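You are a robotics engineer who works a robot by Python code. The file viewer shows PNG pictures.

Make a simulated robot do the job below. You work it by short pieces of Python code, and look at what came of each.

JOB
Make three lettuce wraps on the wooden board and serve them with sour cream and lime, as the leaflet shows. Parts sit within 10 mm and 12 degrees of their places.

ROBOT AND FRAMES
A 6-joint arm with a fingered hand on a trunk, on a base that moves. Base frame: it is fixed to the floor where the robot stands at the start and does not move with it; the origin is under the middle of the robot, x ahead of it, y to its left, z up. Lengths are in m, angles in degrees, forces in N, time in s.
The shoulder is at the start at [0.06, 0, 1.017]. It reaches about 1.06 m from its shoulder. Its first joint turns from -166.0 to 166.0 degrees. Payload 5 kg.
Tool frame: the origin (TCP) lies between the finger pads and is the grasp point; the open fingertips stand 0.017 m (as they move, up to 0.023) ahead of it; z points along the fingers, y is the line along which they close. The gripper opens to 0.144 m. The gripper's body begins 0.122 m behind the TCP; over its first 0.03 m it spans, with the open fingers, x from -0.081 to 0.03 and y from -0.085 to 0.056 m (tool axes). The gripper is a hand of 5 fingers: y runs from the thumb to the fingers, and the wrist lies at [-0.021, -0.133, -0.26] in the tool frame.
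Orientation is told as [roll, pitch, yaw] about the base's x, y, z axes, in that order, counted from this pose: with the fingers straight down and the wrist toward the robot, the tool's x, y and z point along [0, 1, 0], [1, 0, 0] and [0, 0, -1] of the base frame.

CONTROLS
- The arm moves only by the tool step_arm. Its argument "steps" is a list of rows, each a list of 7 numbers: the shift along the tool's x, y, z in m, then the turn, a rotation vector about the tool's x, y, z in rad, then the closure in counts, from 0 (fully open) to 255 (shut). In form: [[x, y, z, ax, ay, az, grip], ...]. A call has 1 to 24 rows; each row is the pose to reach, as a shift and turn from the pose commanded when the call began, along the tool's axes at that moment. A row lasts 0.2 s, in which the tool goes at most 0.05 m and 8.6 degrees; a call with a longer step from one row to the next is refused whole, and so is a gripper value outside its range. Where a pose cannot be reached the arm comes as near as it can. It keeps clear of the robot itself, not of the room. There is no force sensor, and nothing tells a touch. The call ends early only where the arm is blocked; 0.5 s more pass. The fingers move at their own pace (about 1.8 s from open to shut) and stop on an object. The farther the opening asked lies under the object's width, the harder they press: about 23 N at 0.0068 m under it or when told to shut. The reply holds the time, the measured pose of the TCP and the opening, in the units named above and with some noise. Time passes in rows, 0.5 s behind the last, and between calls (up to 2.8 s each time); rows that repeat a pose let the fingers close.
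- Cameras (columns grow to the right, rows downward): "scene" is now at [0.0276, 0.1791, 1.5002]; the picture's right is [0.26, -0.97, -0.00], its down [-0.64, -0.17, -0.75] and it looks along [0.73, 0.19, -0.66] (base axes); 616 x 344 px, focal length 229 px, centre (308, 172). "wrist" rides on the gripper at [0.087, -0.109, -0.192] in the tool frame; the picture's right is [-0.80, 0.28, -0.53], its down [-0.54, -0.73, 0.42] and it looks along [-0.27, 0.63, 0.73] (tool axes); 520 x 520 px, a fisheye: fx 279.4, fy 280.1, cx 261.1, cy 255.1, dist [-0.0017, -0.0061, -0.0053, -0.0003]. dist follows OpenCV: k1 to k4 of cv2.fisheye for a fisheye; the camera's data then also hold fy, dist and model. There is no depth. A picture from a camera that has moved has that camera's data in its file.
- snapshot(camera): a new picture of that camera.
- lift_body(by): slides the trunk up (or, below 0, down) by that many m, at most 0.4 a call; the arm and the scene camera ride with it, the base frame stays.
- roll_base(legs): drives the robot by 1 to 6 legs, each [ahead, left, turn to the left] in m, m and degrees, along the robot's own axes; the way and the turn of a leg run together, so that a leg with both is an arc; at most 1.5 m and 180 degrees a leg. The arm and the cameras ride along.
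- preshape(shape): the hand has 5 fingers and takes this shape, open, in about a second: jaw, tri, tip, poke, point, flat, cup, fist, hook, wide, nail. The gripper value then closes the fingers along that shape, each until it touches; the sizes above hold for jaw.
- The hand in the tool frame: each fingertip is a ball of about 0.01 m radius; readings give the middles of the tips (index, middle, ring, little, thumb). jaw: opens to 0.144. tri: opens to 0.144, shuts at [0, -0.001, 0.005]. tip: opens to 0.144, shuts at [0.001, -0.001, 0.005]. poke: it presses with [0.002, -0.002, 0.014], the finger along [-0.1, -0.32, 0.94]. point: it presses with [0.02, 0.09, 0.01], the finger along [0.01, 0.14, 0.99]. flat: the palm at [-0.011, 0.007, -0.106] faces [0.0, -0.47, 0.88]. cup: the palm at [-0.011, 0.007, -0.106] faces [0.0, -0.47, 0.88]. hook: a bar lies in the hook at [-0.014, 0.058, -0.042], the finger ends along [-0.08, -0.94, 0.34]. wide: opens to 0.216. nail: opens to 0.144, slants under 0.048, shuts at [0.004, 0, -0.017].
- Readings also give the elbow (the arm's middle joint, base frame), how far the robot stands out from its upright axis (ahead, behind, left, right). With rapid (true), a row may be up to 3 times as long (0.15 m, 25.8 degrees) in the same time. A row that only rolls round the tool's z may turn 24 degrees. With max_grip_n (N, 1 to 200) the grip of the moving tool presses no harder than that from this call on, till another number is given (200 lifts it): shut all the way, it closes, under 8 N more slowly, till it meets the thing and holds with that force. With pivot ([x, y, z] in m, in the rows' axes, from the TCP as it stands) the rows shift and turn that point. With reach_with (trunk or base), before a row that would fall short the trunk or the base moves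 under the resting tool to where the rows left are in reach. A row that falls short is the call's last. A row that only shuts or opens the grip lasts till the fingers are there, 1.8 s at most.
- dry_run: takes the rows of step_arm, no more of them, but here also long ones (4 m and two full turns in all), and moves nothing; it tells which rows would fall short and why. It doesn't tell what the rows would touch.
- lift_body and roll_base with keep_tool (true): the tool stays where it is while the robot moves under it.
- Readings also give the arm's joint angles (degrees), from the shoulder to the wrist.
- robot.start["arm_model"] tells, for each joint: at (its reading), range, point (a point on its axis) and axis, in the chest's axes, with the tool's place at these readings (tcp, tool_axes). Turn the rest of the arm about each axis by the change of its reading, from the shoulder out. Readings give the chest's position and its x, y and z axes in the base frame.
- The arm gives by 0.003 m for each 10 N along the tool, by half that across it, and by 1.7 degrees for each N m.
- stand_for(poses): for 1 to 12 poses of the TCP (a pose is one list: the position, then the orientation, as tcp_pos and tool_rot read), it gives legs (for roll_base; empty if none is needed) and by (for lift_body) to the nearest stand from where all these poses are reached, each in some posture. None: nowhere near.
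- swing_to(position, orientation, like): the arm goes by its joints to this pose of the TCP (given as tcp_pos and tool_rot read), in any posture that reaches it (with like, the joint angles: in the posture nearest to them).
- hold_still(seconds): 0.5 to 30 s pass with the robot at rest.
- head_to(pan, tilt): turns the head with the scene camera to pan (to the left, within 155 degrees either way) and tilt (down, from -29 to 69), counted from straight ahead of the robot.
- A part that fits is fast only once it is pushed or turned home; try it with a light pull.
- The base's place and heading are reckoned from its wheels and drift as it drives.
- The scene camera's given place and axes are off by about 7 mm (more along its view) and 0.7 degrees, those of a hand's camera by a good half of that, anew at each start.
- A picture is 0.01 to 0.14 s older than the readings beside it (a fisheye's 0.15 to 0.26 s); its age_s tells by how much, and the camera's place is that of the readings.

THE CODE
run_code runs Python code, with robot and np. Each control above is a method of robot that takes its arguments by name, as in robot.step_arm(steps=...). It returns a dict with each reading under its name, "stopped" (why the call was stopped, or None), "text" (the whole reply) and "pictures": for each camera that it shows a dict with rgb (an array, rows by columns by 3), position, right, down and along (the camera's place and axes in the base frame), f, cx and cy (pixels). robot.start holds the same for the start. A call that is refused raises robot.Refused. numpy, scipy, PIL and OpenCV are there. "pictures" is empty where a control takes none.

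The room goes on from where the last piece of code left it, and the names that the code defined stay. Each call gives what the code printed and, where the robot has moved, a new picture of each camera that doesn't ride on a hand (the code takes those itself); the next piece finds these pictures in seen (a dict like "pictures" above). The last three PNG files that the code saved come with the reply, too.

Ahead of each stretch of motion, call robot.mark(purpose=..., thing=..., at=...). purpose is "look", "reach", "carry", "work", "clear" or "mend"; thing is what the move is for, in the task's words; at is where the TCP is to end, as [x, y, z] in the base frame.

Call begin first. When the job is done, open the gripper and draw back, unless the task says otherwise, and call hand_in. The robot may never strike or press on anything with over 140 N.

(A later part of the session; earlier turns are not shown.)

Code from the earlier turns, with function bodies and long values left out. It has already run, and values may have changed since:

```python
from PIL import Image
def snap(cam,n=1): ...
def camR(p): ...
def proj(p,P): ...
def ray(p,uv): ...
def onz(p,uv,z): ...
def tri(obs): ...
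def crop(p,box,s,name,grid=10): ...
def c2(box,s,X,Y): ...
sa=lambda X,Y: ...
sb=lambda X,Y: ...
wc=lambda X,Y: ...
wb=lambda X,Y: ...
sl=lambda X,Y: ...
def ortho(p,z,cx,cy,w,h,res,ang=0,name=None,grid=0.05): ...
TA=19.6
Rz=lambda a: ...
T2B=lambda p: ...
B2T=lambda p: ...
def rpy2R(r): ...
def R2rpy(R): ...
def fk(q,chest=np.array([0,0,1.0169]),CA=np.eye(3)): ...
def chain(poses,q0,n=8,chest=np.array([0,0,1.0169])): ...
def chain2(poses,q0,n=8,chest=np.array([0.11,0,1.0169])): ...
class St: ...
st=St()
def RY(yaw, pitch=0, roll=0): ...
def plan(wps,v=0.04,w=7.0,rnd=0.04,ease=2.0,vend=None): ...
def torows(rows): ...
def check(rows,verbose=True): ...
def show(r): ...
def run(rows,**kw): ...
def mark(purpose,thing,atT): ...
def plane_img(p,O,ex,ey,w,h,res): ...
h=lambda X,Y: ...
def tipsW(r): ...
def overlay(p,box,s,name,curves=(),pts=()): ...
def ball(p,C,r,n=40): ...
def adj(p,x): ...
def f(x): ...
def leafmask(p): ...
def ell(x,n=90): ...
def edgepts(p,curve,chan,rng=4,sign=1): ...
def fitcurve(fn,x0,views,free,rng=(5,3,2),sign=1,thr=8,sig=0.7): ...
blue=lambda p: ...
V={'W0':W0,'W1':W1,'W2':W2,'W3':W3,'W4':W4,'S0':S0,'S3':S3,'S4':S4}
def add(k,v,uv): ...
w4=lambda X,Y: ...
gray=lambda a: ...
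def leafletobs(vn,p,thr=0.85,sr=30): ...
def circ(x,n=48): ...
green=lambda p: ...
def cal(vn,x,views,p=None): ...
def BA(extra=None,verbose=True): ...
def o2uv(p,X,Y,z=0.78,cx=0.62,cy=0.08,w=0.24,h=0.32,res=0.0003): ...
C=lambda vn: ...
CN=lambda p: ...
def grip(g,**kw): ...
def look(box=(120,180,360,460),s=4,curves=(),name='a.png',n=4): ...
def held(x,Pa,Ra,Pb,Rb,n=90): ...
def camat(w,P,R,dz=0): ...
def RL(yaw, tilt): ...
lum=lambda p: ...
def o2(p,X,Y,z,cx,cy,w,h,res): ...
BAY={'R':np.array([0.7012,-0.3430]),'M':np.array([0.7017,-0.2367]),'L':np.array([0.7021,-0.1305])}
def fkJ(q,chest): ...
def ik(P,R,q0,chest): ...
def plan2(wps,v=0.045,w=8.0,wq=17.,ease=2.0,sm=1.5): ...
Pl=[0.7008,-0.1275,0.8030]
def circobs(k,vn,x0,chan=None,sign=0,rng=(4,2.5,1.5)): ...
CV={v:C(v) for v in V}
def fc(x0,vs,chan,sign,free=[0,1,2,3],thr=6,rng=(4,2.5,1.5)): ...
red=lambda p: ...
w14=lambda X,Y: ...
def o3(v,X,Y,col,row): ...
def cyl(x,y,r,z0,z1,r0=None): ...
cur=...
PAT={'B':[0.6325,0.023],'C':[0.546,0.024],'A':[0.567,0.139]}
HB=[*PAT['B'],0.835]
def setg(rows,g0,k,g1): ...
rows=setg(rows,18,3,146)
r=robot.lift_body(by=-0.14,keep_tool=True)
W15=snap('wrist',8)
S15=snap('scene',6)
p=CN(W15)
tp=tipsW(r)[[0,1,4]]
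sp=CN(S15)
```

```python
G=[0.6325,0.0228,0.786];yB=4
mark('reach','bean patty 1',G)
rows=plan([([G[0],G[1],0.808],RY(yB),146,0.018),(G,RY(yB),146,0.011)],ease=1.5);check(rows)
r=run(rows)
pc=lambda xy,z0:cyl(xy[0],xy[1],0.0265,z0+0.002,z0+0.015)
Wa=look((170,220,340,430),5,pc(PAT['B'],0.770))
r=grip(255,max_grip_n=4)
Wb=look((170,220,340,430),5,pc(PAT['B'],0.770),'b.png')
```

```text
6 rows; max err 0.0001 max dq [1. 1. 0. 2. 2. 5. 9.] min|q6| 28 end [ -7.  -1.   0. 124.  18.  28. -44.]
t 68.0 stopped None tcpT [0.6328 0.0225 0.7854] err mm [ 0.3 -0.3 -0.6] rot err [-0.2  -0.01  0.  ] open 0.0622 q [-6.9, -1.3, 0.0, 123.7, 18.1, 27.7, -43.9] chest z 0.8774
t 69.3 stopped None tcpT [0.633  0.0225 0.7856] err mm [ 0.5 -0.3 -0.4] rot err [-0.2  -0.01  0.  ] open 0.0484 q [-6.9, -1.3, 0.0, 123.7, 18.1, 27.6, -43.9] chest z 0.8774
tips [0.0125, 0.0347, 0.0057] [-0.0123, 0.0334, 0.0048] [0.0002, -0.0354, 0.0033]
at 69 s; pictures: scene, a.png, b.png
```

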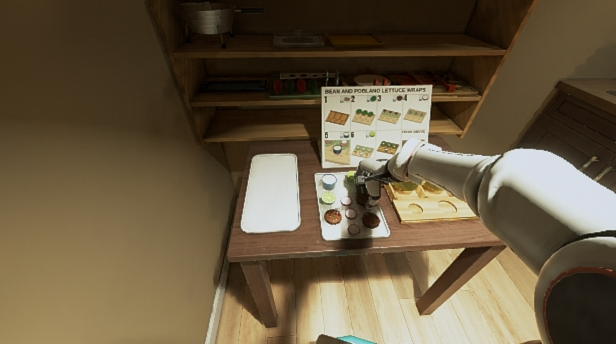

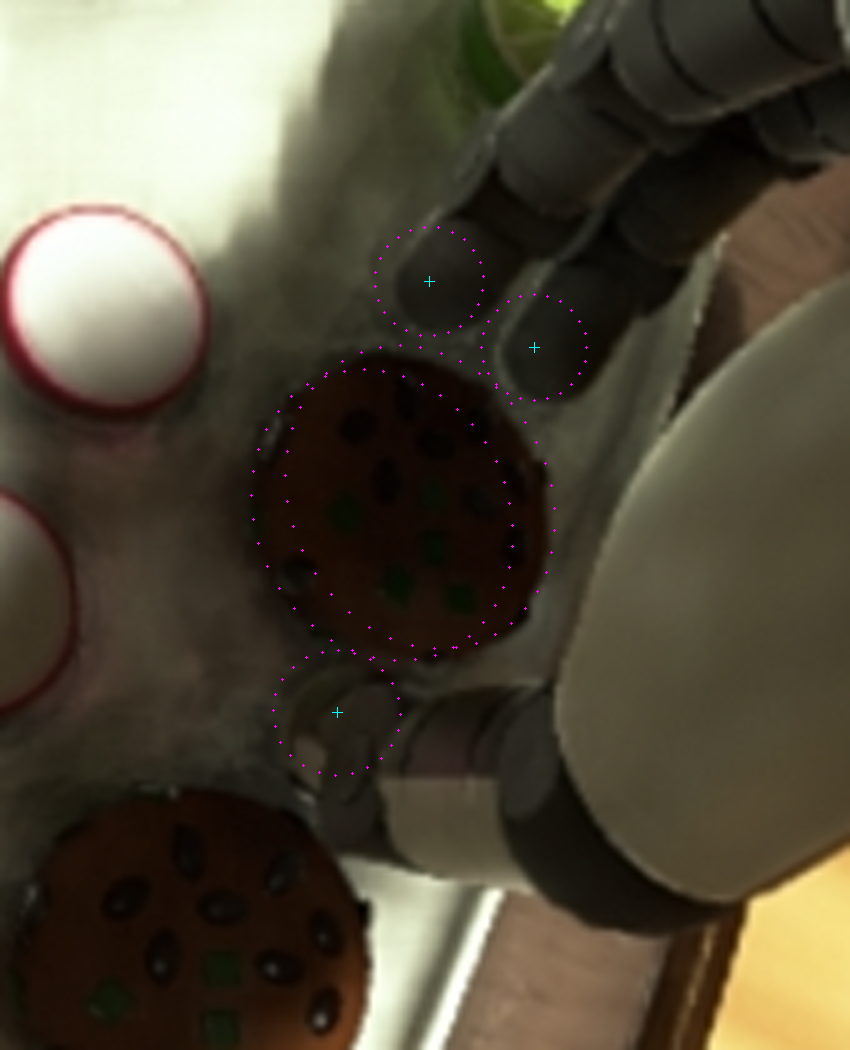

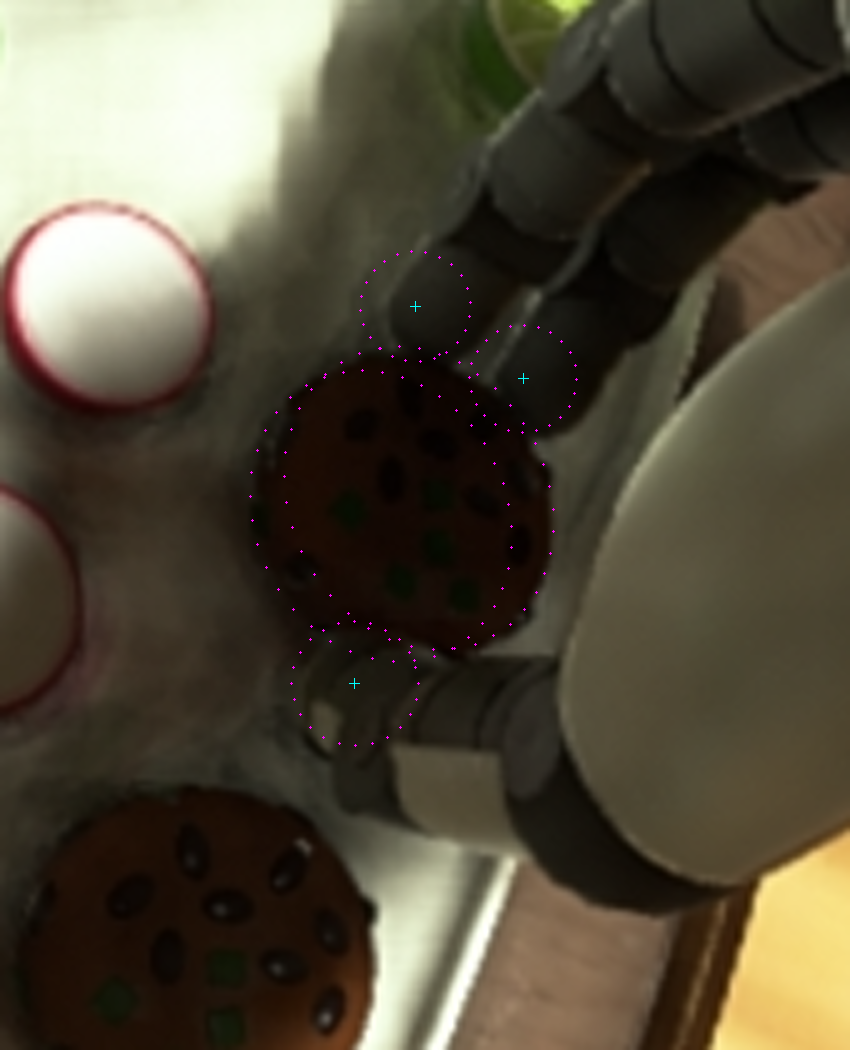

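```python
Pl=[*BAY['R'],0.828]
rows=plan2([([G[0],G[1],0.81],RY(yB),255,0.012),([0.645,-0.02,0.855],RY(yB),255,0.03),([0.695,-0.30,0.858],RY(2),255),(Pl,RY(2),255,0.022)],v=0.042,ease=2.2);check(rows)
mark('carry','bean patty 1',[*BAY['R'],0.797]);r=run(rows);print(r['fingertips'])
W16=snap('wrist',8);S16=snap('scene',4)
p=CN(W16)
a=ortho(p,0.798,0.68,-0.26,0.36,0.28,0.0004,TA,None,0.02)
Image.fromarray((255*(a/255.)**0.7).astype(np.uint8)).save('b.png')
st.gamma=0.7
overlay(p,(120,180,360,460),4,'a.png',cyl(*BAY['R'],0.0265,st.P[2]-0.014,st.P[2]-0.001)+[ell([*BAY[k],0.798,0.066,0.049,0]) for k in 'RM'])
```

```text
16 rows; max err 0.0002 max dq [4. 5. 0. 7. 2. 4. 6.] min|q6| 28 end [ 25.  35.   0.  69.  16.  63. -78.]
t 73.0 stopped None tcpT [ 0.6997 -0.3441  0.8261] err mm [-1.5 -1.1 -1.9] rot err [0.09 0.2  0.1 ] open 0.0464 q [25.0, 34.5, 0.0, 69.1, 15.5, 63.3, -78.1] chest z 0.8783
[[0.0111, 0.0328, 0.0051], [-0.012, 0.0329, 0.0048], [-0.0349, -0.0077, -0.0882], [-0.0523, -0.0092, -0.0963], [0.0002, -0.0354, 0.0033]]
at 73 s; pictures: scene, b.png, a.png
```

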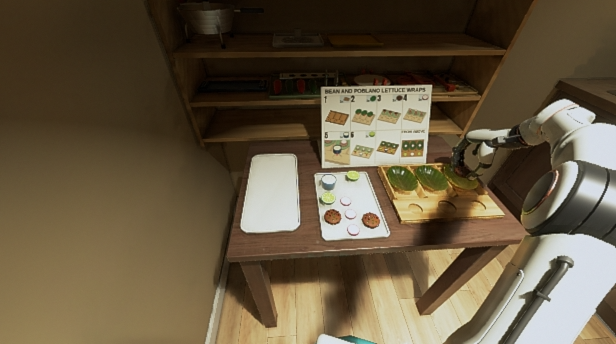

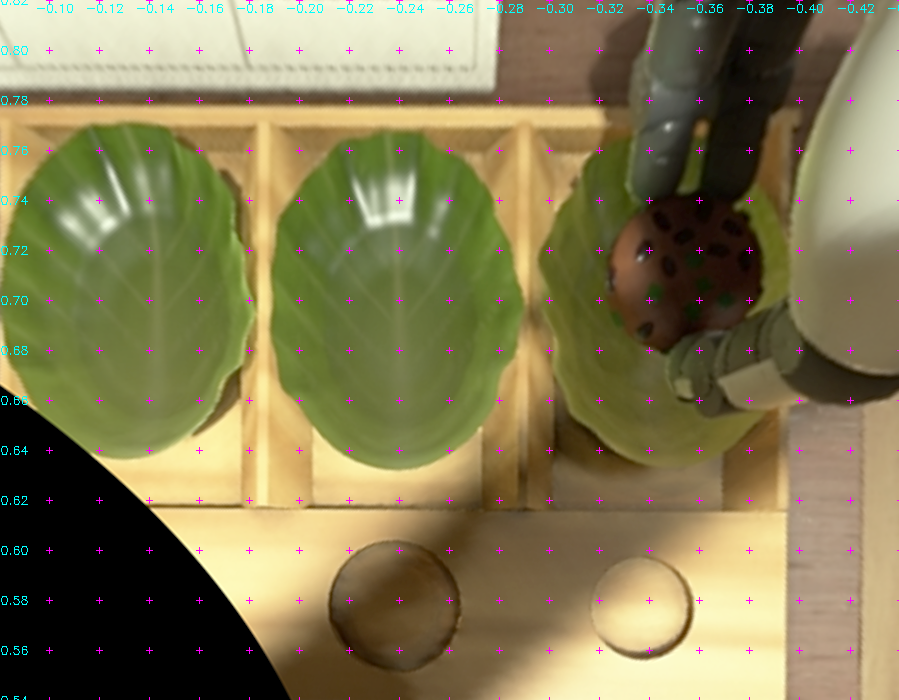

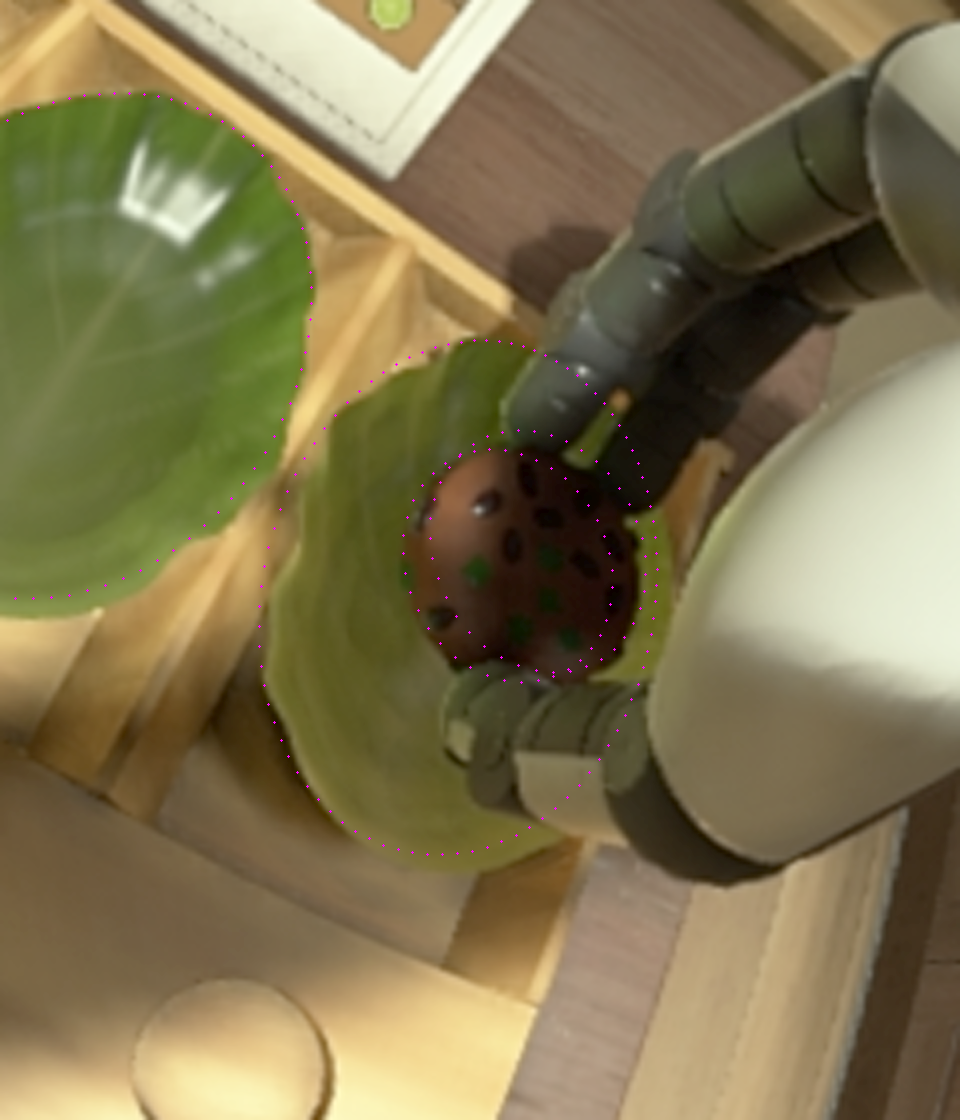

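```python
Pl=[0.702,-0.3428,0.7972]
mark('carry','bean patty 1',Pl)
r=run(plan([([Pl[0],Pl[1],0.808],RY(2),255,0.013),(Pl,RY(2),255,0.007)],ease=1.5)); print(r['fingertips'])
cv=cyl(*BAY['R'],0.0265,0.781,0.794)+[ell([*BAY[k],0.798,0.066,0.049,0]) for k in 'RM']
Wa=look((170,220,340,430),5,cv)
mark('clear','bean patty 1',Pl)
r=grip(152)
Wb=look((170,220,340,430),5,cv,'b.png')
```

```text
t 74.2 stopped None tcpT [ 0.7004 -0.3442  0.798 ] err mm [-1.6 -1.4  0.8] rot err [-0.1  0.1  0.1] open 0.0464 q [25.0, 35.5, 0.0, 71.6, 18.4, 59.5, -79.6] chest z 0.8783
[[0.0111, 0.0328, 0.0051], [-0.0124, 0.0319, 0.005], [-0.0349, -0.0077, -0.0882], [-0.0523, -0.0092, -0.0963], [0.0002, -0.0354, 0.0033]]
t 75.5 stopped None tcpT [ 0.702  -0.3451  0.8   ] err mm [ 0.  -2.3  2.8] rot err [-0.19 -0.21  0.1 ] open 0.0571 q [25.0, 35.4, 0.0, 71.7, 18.6, 59.4, -79.7] chest z 0.8783
tips [0.0125, 0.0386, 0.0058] [-0.0131, 0.0383, 0.0046] [0.0003, -0.0407, 0.0039]
at 76 s; pictures: scene, a.png, b.png
```

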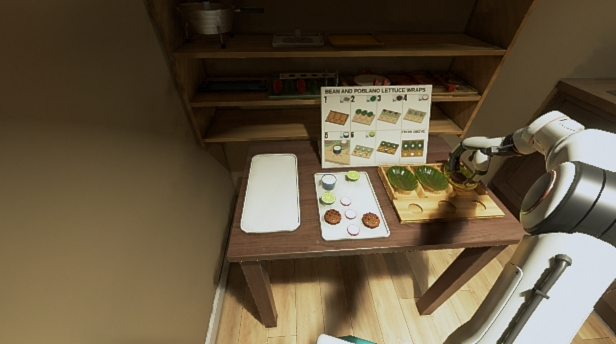

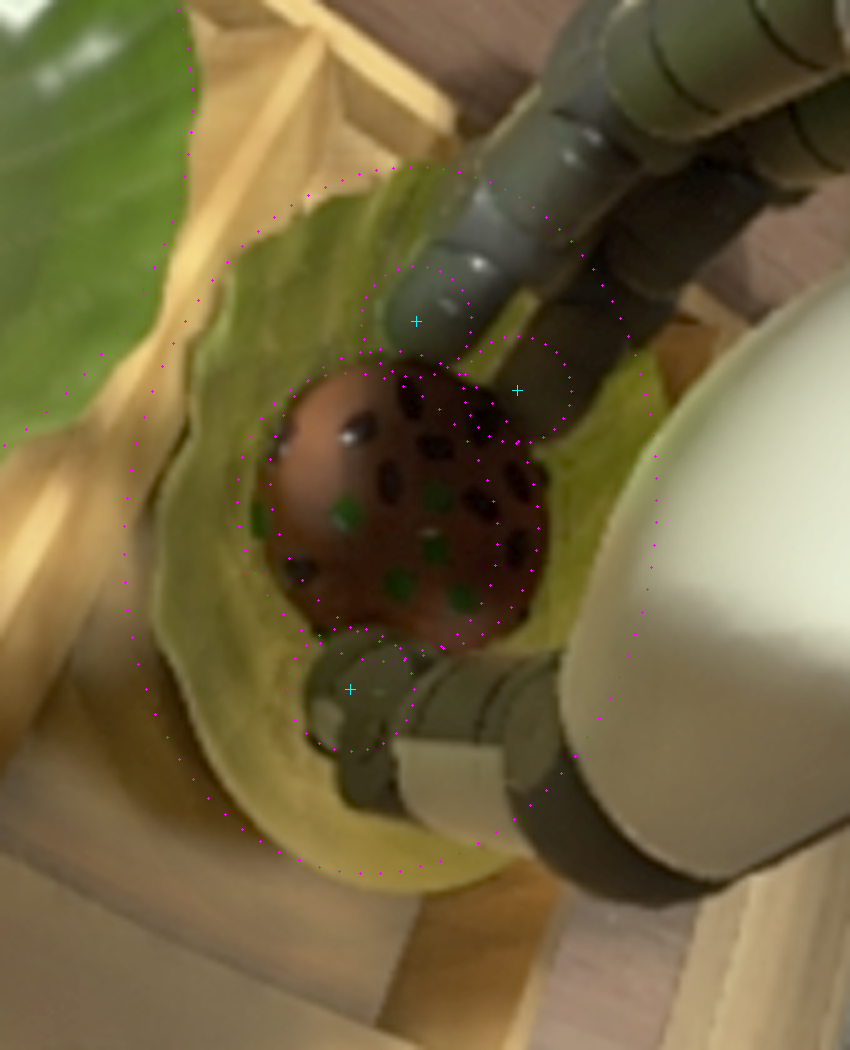

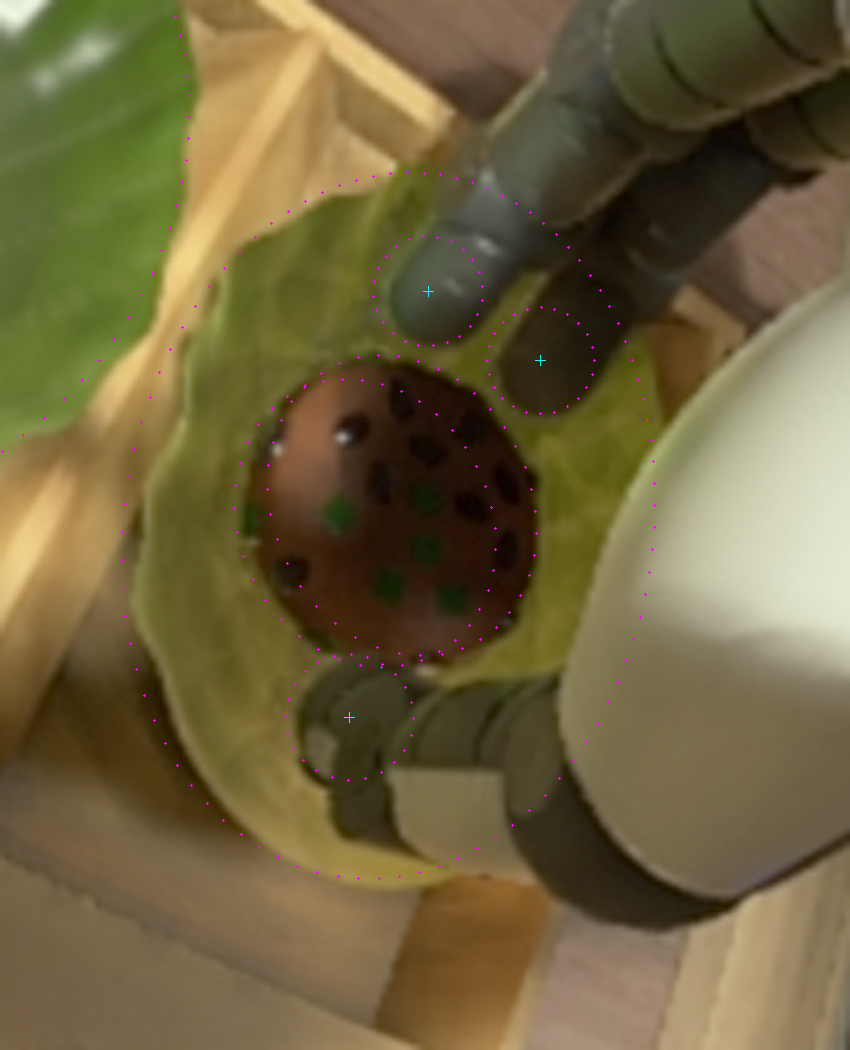

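```python
PAT['C']=[0.5472,0.0232];G=[*PAT['C'],0.786];yC=4
mark('reach','bean patty 2',G)
rows=plan2([([Pl[0],Pl[1],0.83],RY(2),0,0.018),([0.68,-0.29,0.86],RY(2),0,0.035),([0.56,0.0,0.855],RY(yC),0),([G[0],G[1],0.815],RY(yC),0,0.022)],v=0.045,ease=2)
rows=setg(rows,152,0,152);check(rows)
r=run(rows)
W17=snap('wrist',6);S17=snap('scene',6);CV['W17']=CN(W17)
for nm,x0,ch,sg in [('rad1',[0.5197,0.0837,0.776,0.0168],green,-1),('rad2',[0.5788,0.0791,0.776,0.0168],green,-1),('rad3',[0.6332,0.084,0.776,0.0168],green,-1),('patA',[*PAT['A'],0.781,0.0275],blue,1),('patC',[*PAT['C'],0.781,0.0275],blue,1)]:
    print(nm,fc(x0,['W17'],ch,sg,[0,1,3],thr=3,rng=(3,2,1.5)))
Wa=look((100,200,340,460),4,pc(PAT['C'],0.770))
```

```text
15 rows; max err 0.0001 max dq [4. 6. 0. 8. 2. 3. 6.] min|q6| 35 end [ -4. -17.   0. 134.  16.  35. -47.]
t 79.5 stopped None tcpT [0.5472 0.0227 0.814 ] err mm [ 0.  -0.5 -1. ] rot err [ 0.   0.  -0.2] open 0.0579 q [-3.5, -17.0, 0.0, 134.3, 15.4, 34.5, -46.4] chest z 0.877
rad1 (array([0.5211, 0.0829, 0.776 , 0.0167]), np.float64(0.1), 48)
rad2 (array([0.5798, 0.0788, 0.776 , 0.0169]), np.float64(0.09), 48)
rad3 (array([0.6345, 0.0832, 0.776 , 0.0167]), np.float64(0.1), 48)
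patA (array([0.5693, 0.1386, 0.781 , 0.0281]), np.float64(0.5), 48)
patC (array([0.5475, 0.023 , 0.781 , 0.0287]), np.float64(0.65), 45)
at 80 s; pictures: scene, a.png
```

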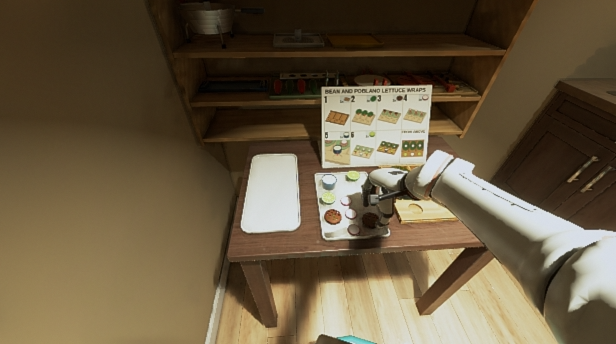

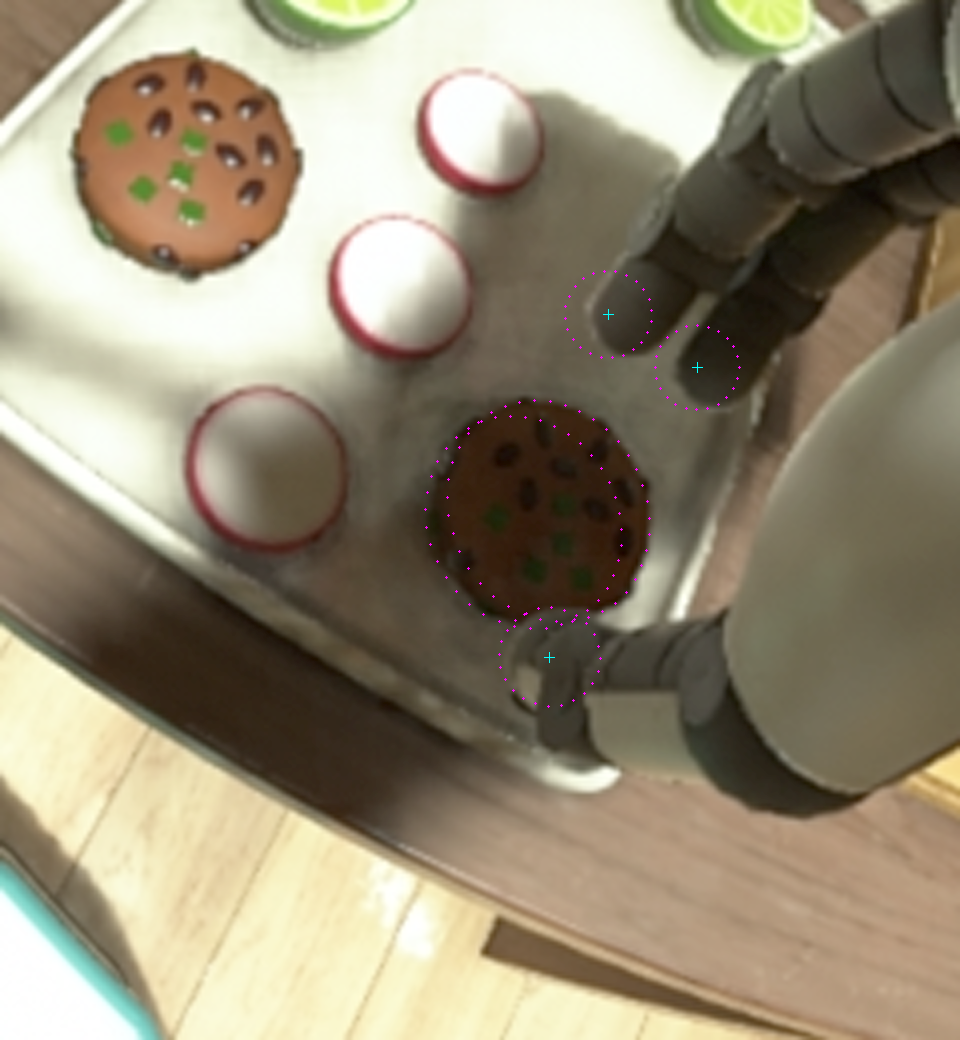

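```python
G=[0.5475,0.0235,0.7868]
r=run(plan([(G,RY(yC),152,0.011)],ease=1.5))
r=grip(255,max_grip_n=4)
Wb=look((170,220,340,430),5,pc(PAT['C'],0.770),'b.png')
```

```text
t 80.8 stopped None tcpT [0.5467 0.0234 0.7867] err mm [-0.8 -0.1 -0.1] rot err [ 0.   0.  -0.2] open 0.0576 q [-3.4, -14.9, 0.0, 136.7, 20.5, 29.8, -49.5] chest z 0.8771
t 82.1 stopped None tcpT [0.547  0.0232 0.7861] err mm [-0.5 -0.3 -0.7] rot err [ 0.   0.  -0.2] open 0.0465 q [-3.5, -14.9, 0.0, 136.7, 20.6, 29.6, -49.5] chest z 0.877
tips [0.012, 0.0345, 0.0051] [-0.0123, 0.0318, 0.0059] [-0.0003, -0.0345, 0.0046]
at 82 s; pictures: scene, b.png
```

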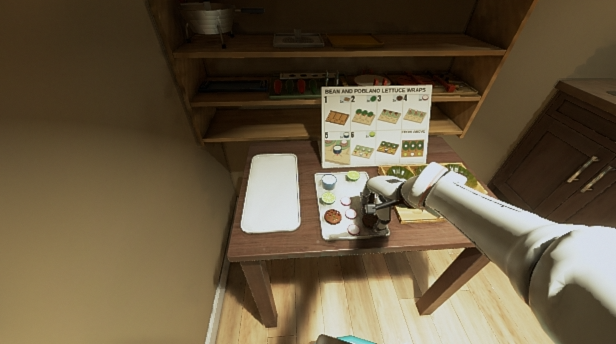

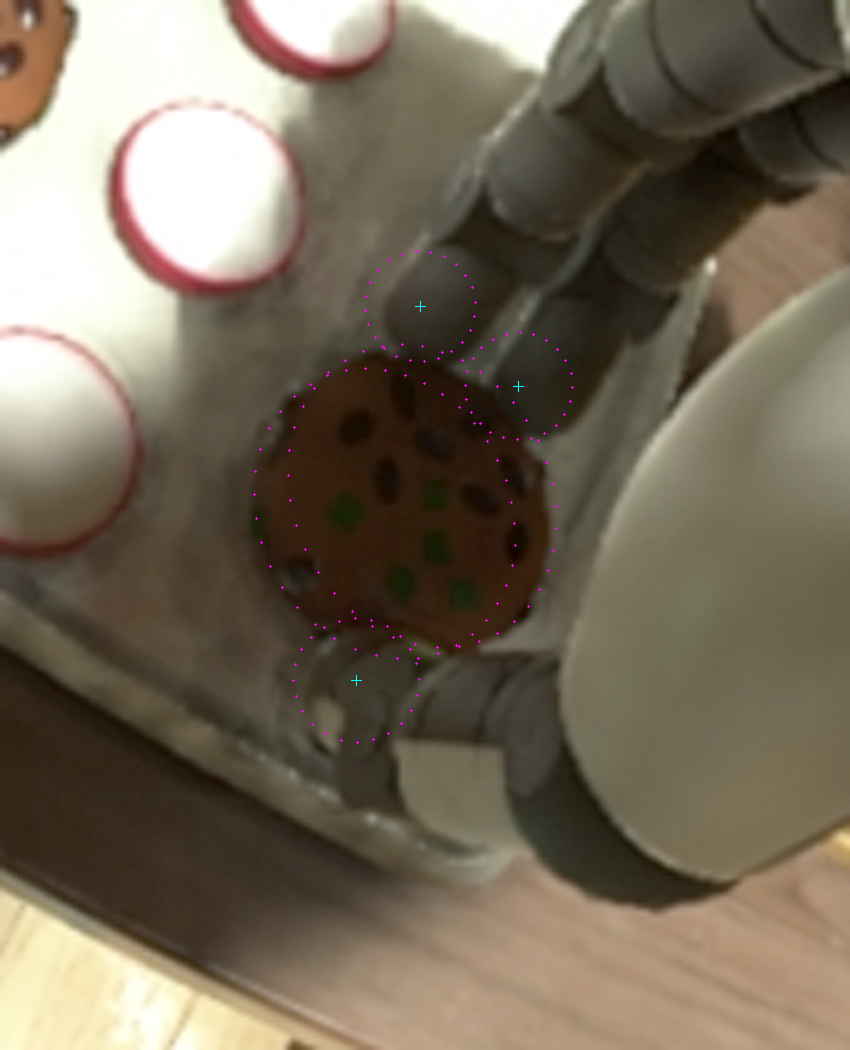

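```python
Pl=[0.702,-0.2368,0.8003]
rows=plan2([([G[0],G[1],0.81],RY(yC),255,0.012),([0.57,-0.02,0.85],RY(yC),255,0.03),([0.69,-0.215,0.852],RY(2),255),([Pl[0],Pl[1],0.82],RY(2),255,0.02),(Pl,RY(2),255,0.008)],v=0.042,ease=2.2);check(rows)
mark('carry','bean patty 2',Pl);r=run(rows);print(r['fingertips'])
cv=cyl(*BAY['M'],0.0265,0.781,0.794)+[ell([*BAY[k],0.798,0.066,0.049,0]) for k in 'RML']
Wa=look((140,200,420,460),4,cv)
```

```text
17 rows; max err 0.0002 max dq [3. 5. 0. 7. 2. 3. 4.] min|q6| 30 end [ 17.  24.   0.  89.  22.  49. -73.]
t 86.5 stopped None tcpT [ 0.7017 -0.2385  0.7986] err mm [-0.3 -1.7 -1.7] rot err [-0.3  -0.01  0.2 ] open 0.0461 q [17.3, 23.8, 0.0, 89.4, 21.8, 48.6, -72.9] chest z 0.8774
[[0.012, 0.0345, 0.0051], [-0.0123, 0.0318, 0.0059], [-0.036, -0.0082, -0.0887], [-0.0528, -0.0106, -0.0958], [-0.0003, -0.0345, 0.0046]]
at 87 s; pictures: scene, a.png
```

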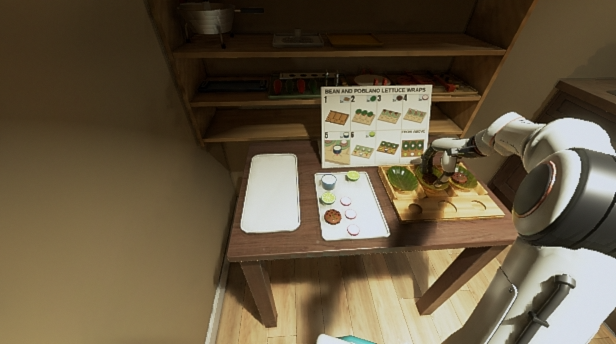

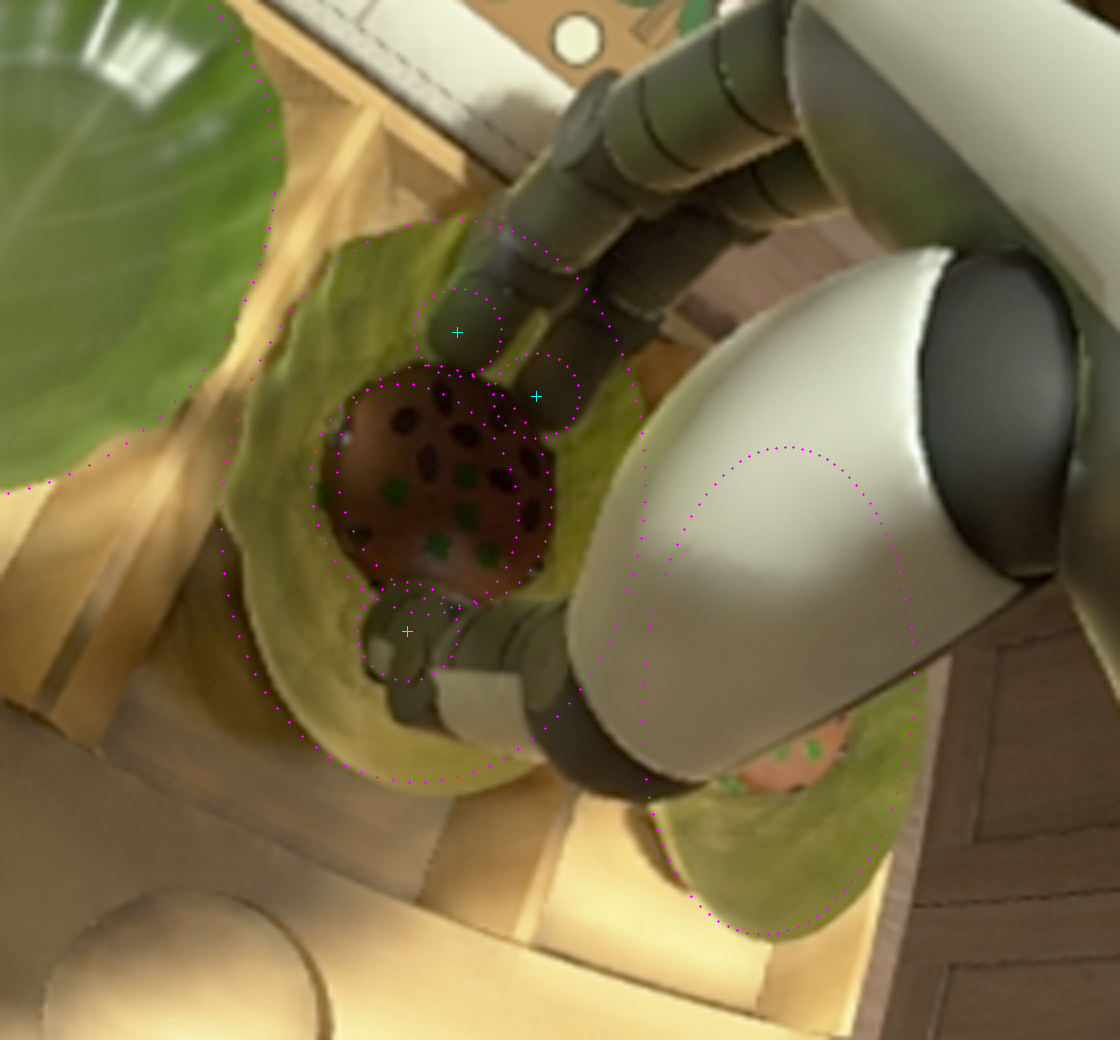

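```python
mark('clear','bean patty 2',[Pl[0],Pl[1],0.83])
r=grip(156)
Wb=look((140,200,420,460),4,cv,'b.png')
PAT['A']=[0.5688,0.1385];G=[*PAT['A'],0.7872];yA=-42
mark('reach','bean patty 3',G)
rows=plan2([([Pl[0],Pl[1],0.83],RY(2),156,0.018),([0.68,-0.18,0.86],RY(-3),156,0.035),([0.585,0.11,0.855],RY(yA+3),156),([G[0],G[1],0.818],RY(yA),156,0.022)],v=0.045,ease=2);check(rows)
r=run(rows);print(r['fingertips'])
W18=snap('wrist',6);S18=snap('scene',6);CV['W18']=CN(W18)
for nm,x0,ch,sg in [('rad1',[0.5205,0.0833,0.776,0.0168],green,-1),('rad2',[0.5794,0.0788,0.776,0.0168],green,-1),('rad3',[0.6337,0.0835,0.776,0.0168],green,-1),('lime1',[0.6357,0.143,0.7925,0.0225],red,-1),('patA',[*PAT['A'],0.781,0.0275],blue,1)]:
    print(nm,fc(x0,['W18'],ch,sg,[0,1,3],thr=3,rng=(3,2,1.5)))
def tipcirc(G,R,tips,r=0.0095): return [circ([*B2T(T2B(G)+R@np.array(t))[:2],0.78,r],24) for t in tips]
tc=tipcirc(G,RY(yA),np.array(r['fingertips'])[[0,1,4]])
Wa=look((100,200,340,460),4,pc(PAT['A'],0.770)+tc)
```

```text
t 87.7 stopped None tcpT [ 0.6999 -0.2386  0.802 ] err mm [-2.1 -1.8  1.7] rot err [-0.3  -0.11  0.2 ] open 0.0552 q [17.3, 23.7, 0.0, 89.3, 21.8, 48.6, -72.9] chest z 0.8775
tips [0.013, 0.0369, 0.0056] [-0.013, 0.0365, 0.005] [-0.0005, -0.0394, 0.0037]
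16 rows; max err 0.0002 max dq [ 8.  6.  0.  6. 11.  8. 16.] min|q6| 36 end [-41.  -9.   0. 126. -59.  61.  70.]
t 91.9 stopped None tcpT [0.5684 0.1379 0.8163] err mm [-0.4 -0.6 -1.7] rot err [-0.28 -0.16 -0.1 ] open 0.056 q [-40.6, -8.6, 0.0, 126.4, -59.6, 61.0, 71.0] chest z 0.8777
[[0.0125, 0.0382, 0.0056], [-0.0118, 0.0377, 0.0053], [-0.0352, -0.0101, -0.0775], [-0.0517, -0.0113, -0.0879], [-0.0005, -0.0394, 0.0037]]
rad1 (array([0.5137, 0.064 , 0.776 , 0.0336]), np.float64(0.15), 13)
rad2 (array([0.5776, 0.0791, 0.776 , 0.0164]), np.float64(0.12), 42)
rad3 (array([0.6323, 0.0838, 0.776 , 0.0159]), np.float64(0.12), 25)
lime1 (array([0.6347, 0.1431, 0.7925, 0.0222]), np.float64(0.19), 48)
patA (array([0.567 , 0.139 , 0.781 , 0.0283]), np.float64(0.41), 41)
at 92 s; pictures: scene, b.png, a.png
```

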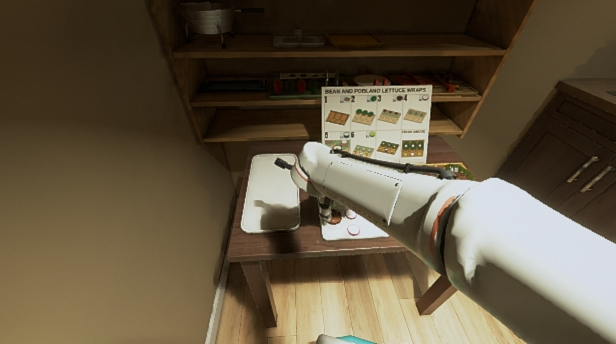

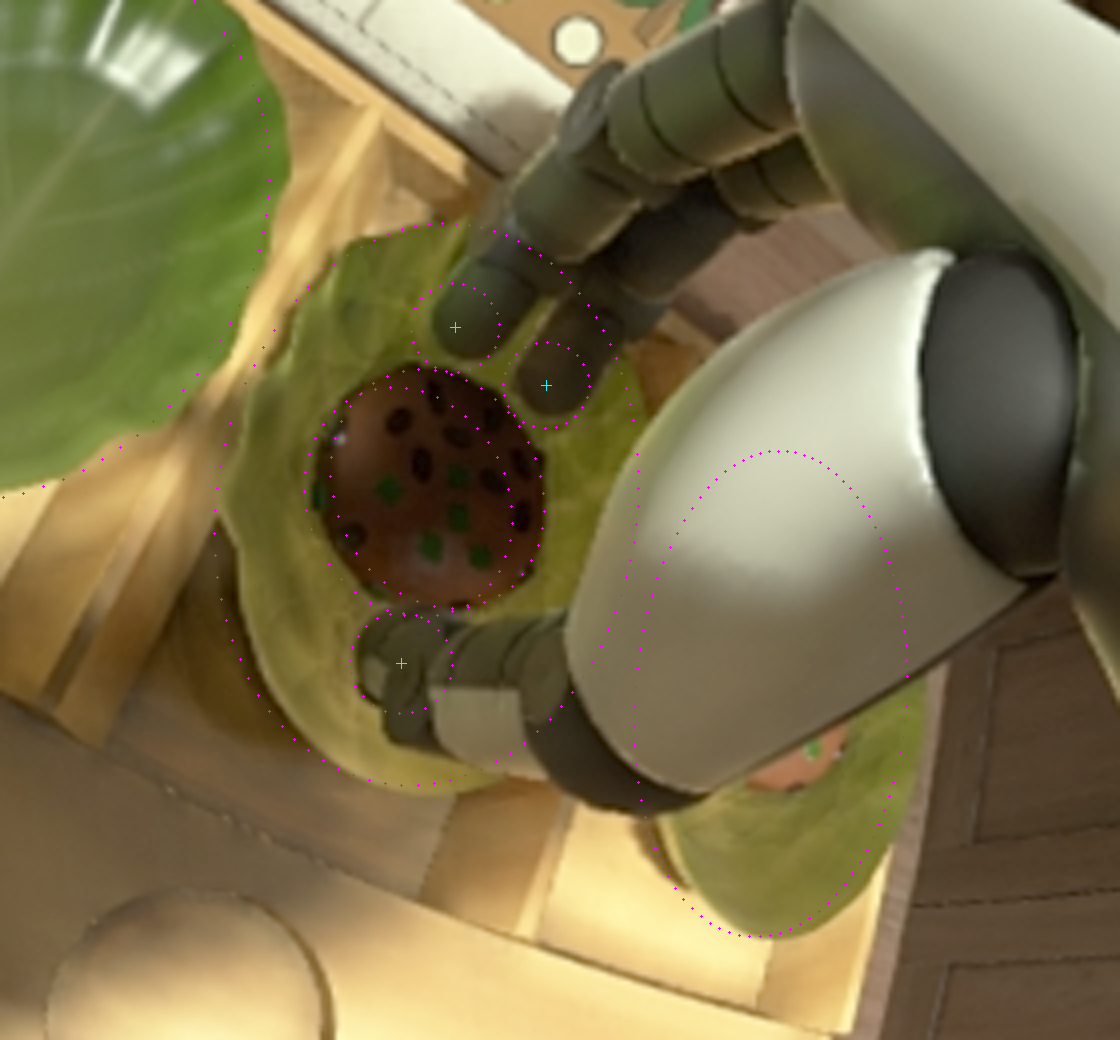

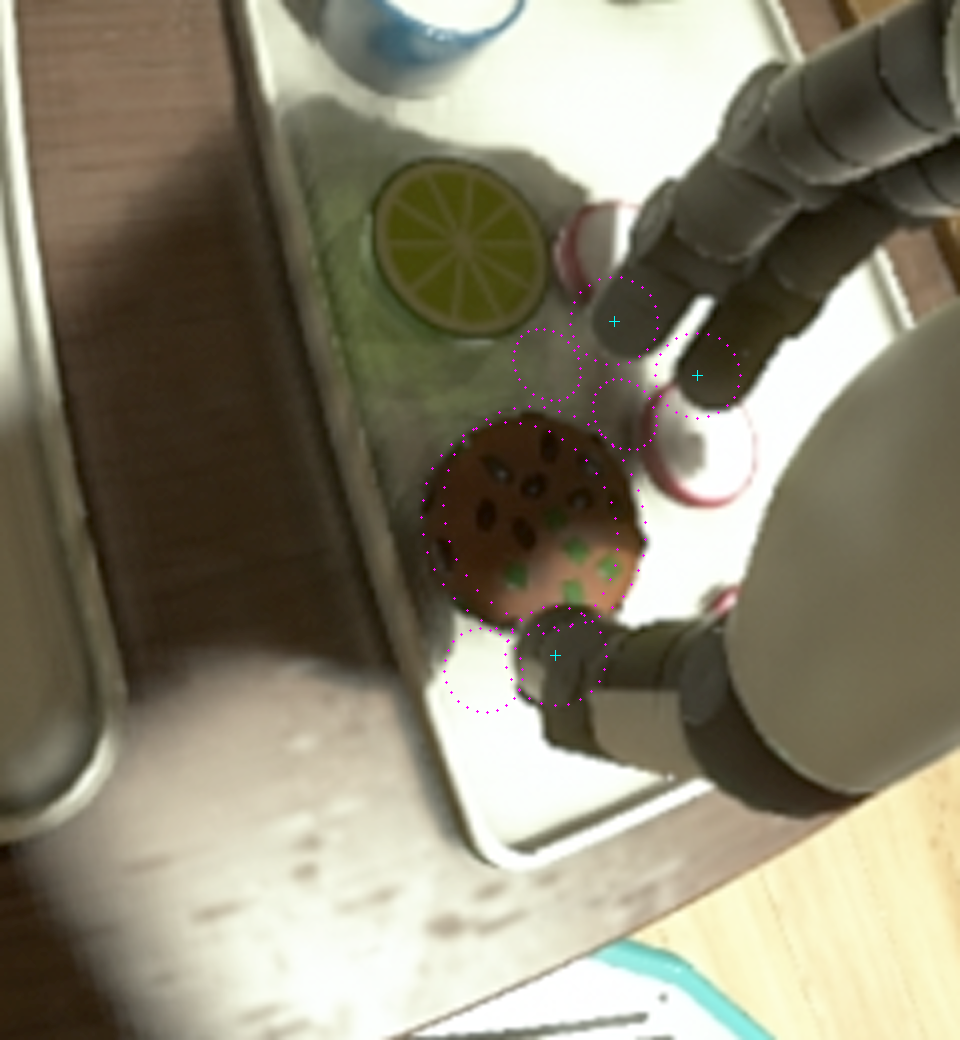

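```python
G=[0.5677,0.1394,0.7875];yA=-40.5
r=run(plan([(G,RY(yA),156,0.010)],ease=1.5))
Wa=look((170,220,340,430),5,pc([0.567,0.139],0.770))
r=grip(255,max_grip_n=4)
Wb=look((170,220,340,430),5,pc([0.567,0.139],0.770),'b.png')
```

```text
t 93.2 stopped None tcpT [0.568  0.1379 0.7859] err mm [ 0.3 -1.5 -1.6] rot err [-0.08  0.07 -0.4 ] open 0.056 q [-40.3, -6.8, 0.0, 129.4, -60.4, 55.8, 75.3] chest z 0.8778
t 94.1 stopped None tcpT [0.5679 0.1378 0.7863] err mm [ 0.2 -1.6 -1.2] rot err [-0.08  0.07 -0.4 ] open 0.0466 q [-40.3, -6.9, 0.0, 129.4, -60.4, 55.9, 75.3] chest z 0.8777
tips [0.0121, 0.0335, 0.0059] [-0.0119, 0.0321, 0.0064] [0.0003, -0.0357, 0.0043]
at 94 s; pictures: scene, a.png, b.png
```

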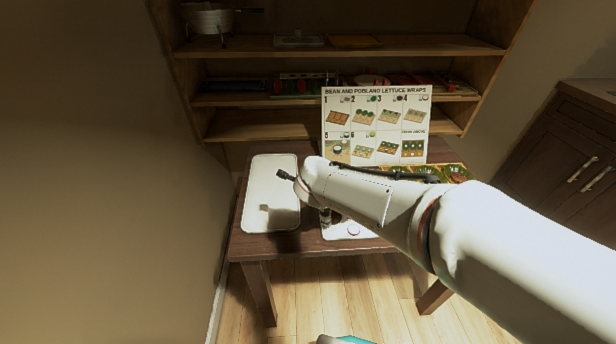

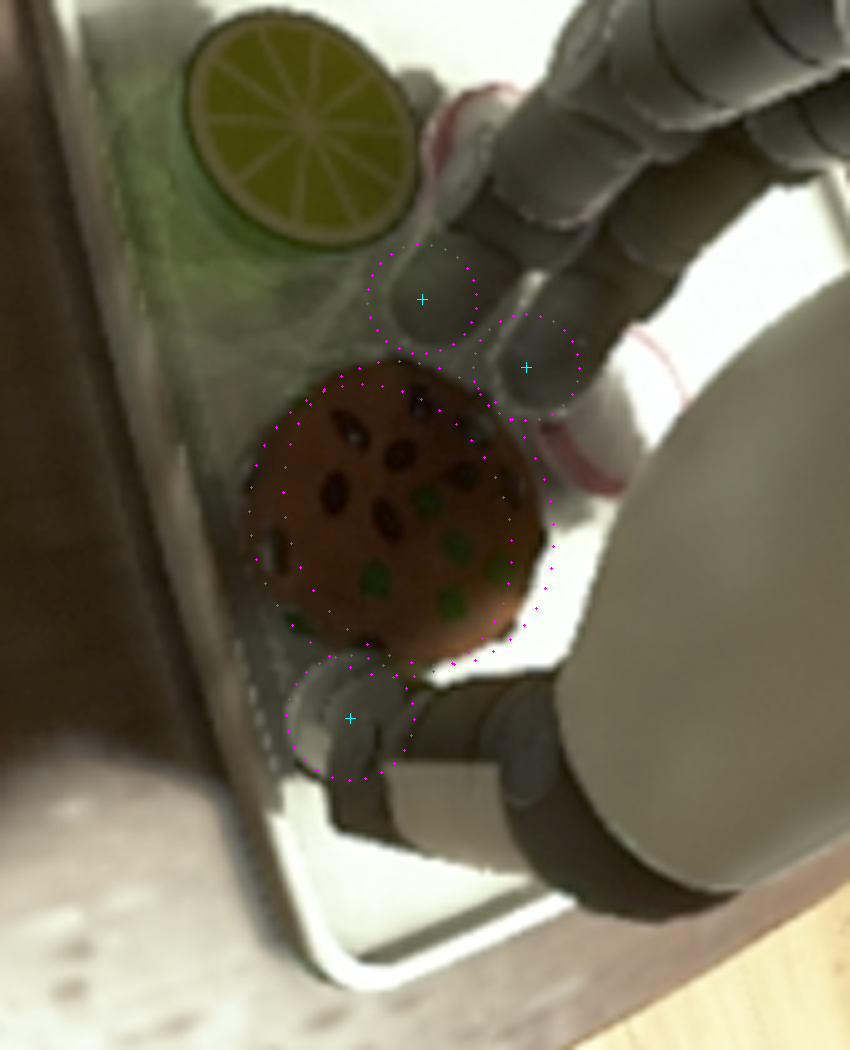

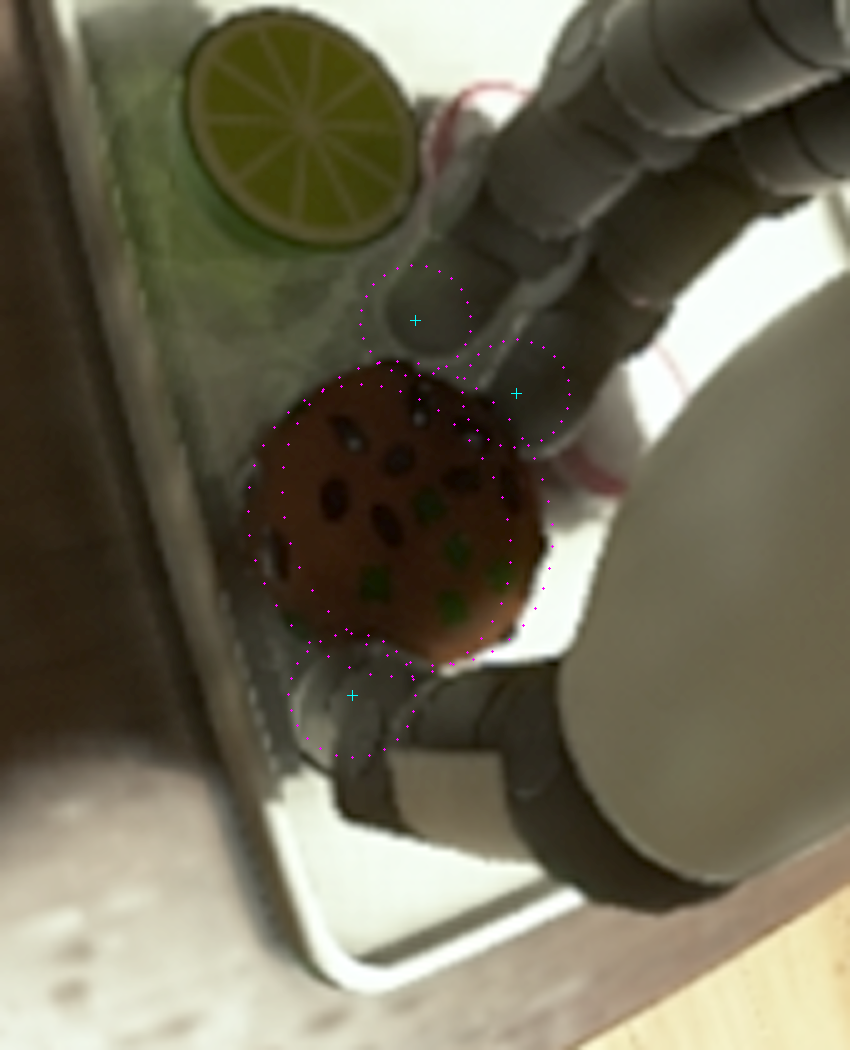

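```python
Pl=[0.7037,-0.1300,0.8006]
rows=plan2([([G[0],G[1],0.815],RY(yA),255,0.012),([0.585,0.10,0.852],RY(yA+5),255,0.03),([0.692,-0.11,0.852],RY(-5),255),([Pl[0],Pl[1],0.82],RY(-3),255,0.02),(Pl,RY(-3),255,0.008)],v=0.042,ease=2.2);check(rows)
mark('carry','bean patty 3',Pl);r=run(rows);print(r['fingertips'])
cv=cyl(*BAY['L'],0.0265,0.781,0.794)+[ell([*BAY[k],0.798,0.066,0.049,0]) for k in 'RML']
Wa=look((140,200,420,460),4,cv)
```

```text
17 rows; max err 0.0002 max dq [ 7.  5.  0.  5. 12.  7. 17.] min|q6| 36 end [  7.  15.   0. 102.  18.  36. -52.]
t 98.2 stopped None tcpT [ 0.7036 -0.1325  0.7973] err mm [-0.1 -2.5 -3.3] rot err [-0.2   0.01 -0.2 ] open 0.0458 q [6.6, 14.3, 0.0, 102.6, 17.6, 36.1, -51.6] chest z 0.8774
[[0.0115, 0.0324, 0.0061], [-0.0121, 0.0314, 0.0049], [-0.035, -0.0078, -0.0882], [-0.052, -0.0091, -0.096], [-0.0002, -0.0351, 0.0036]]
at 98 s; pictures: scene, a.png
```

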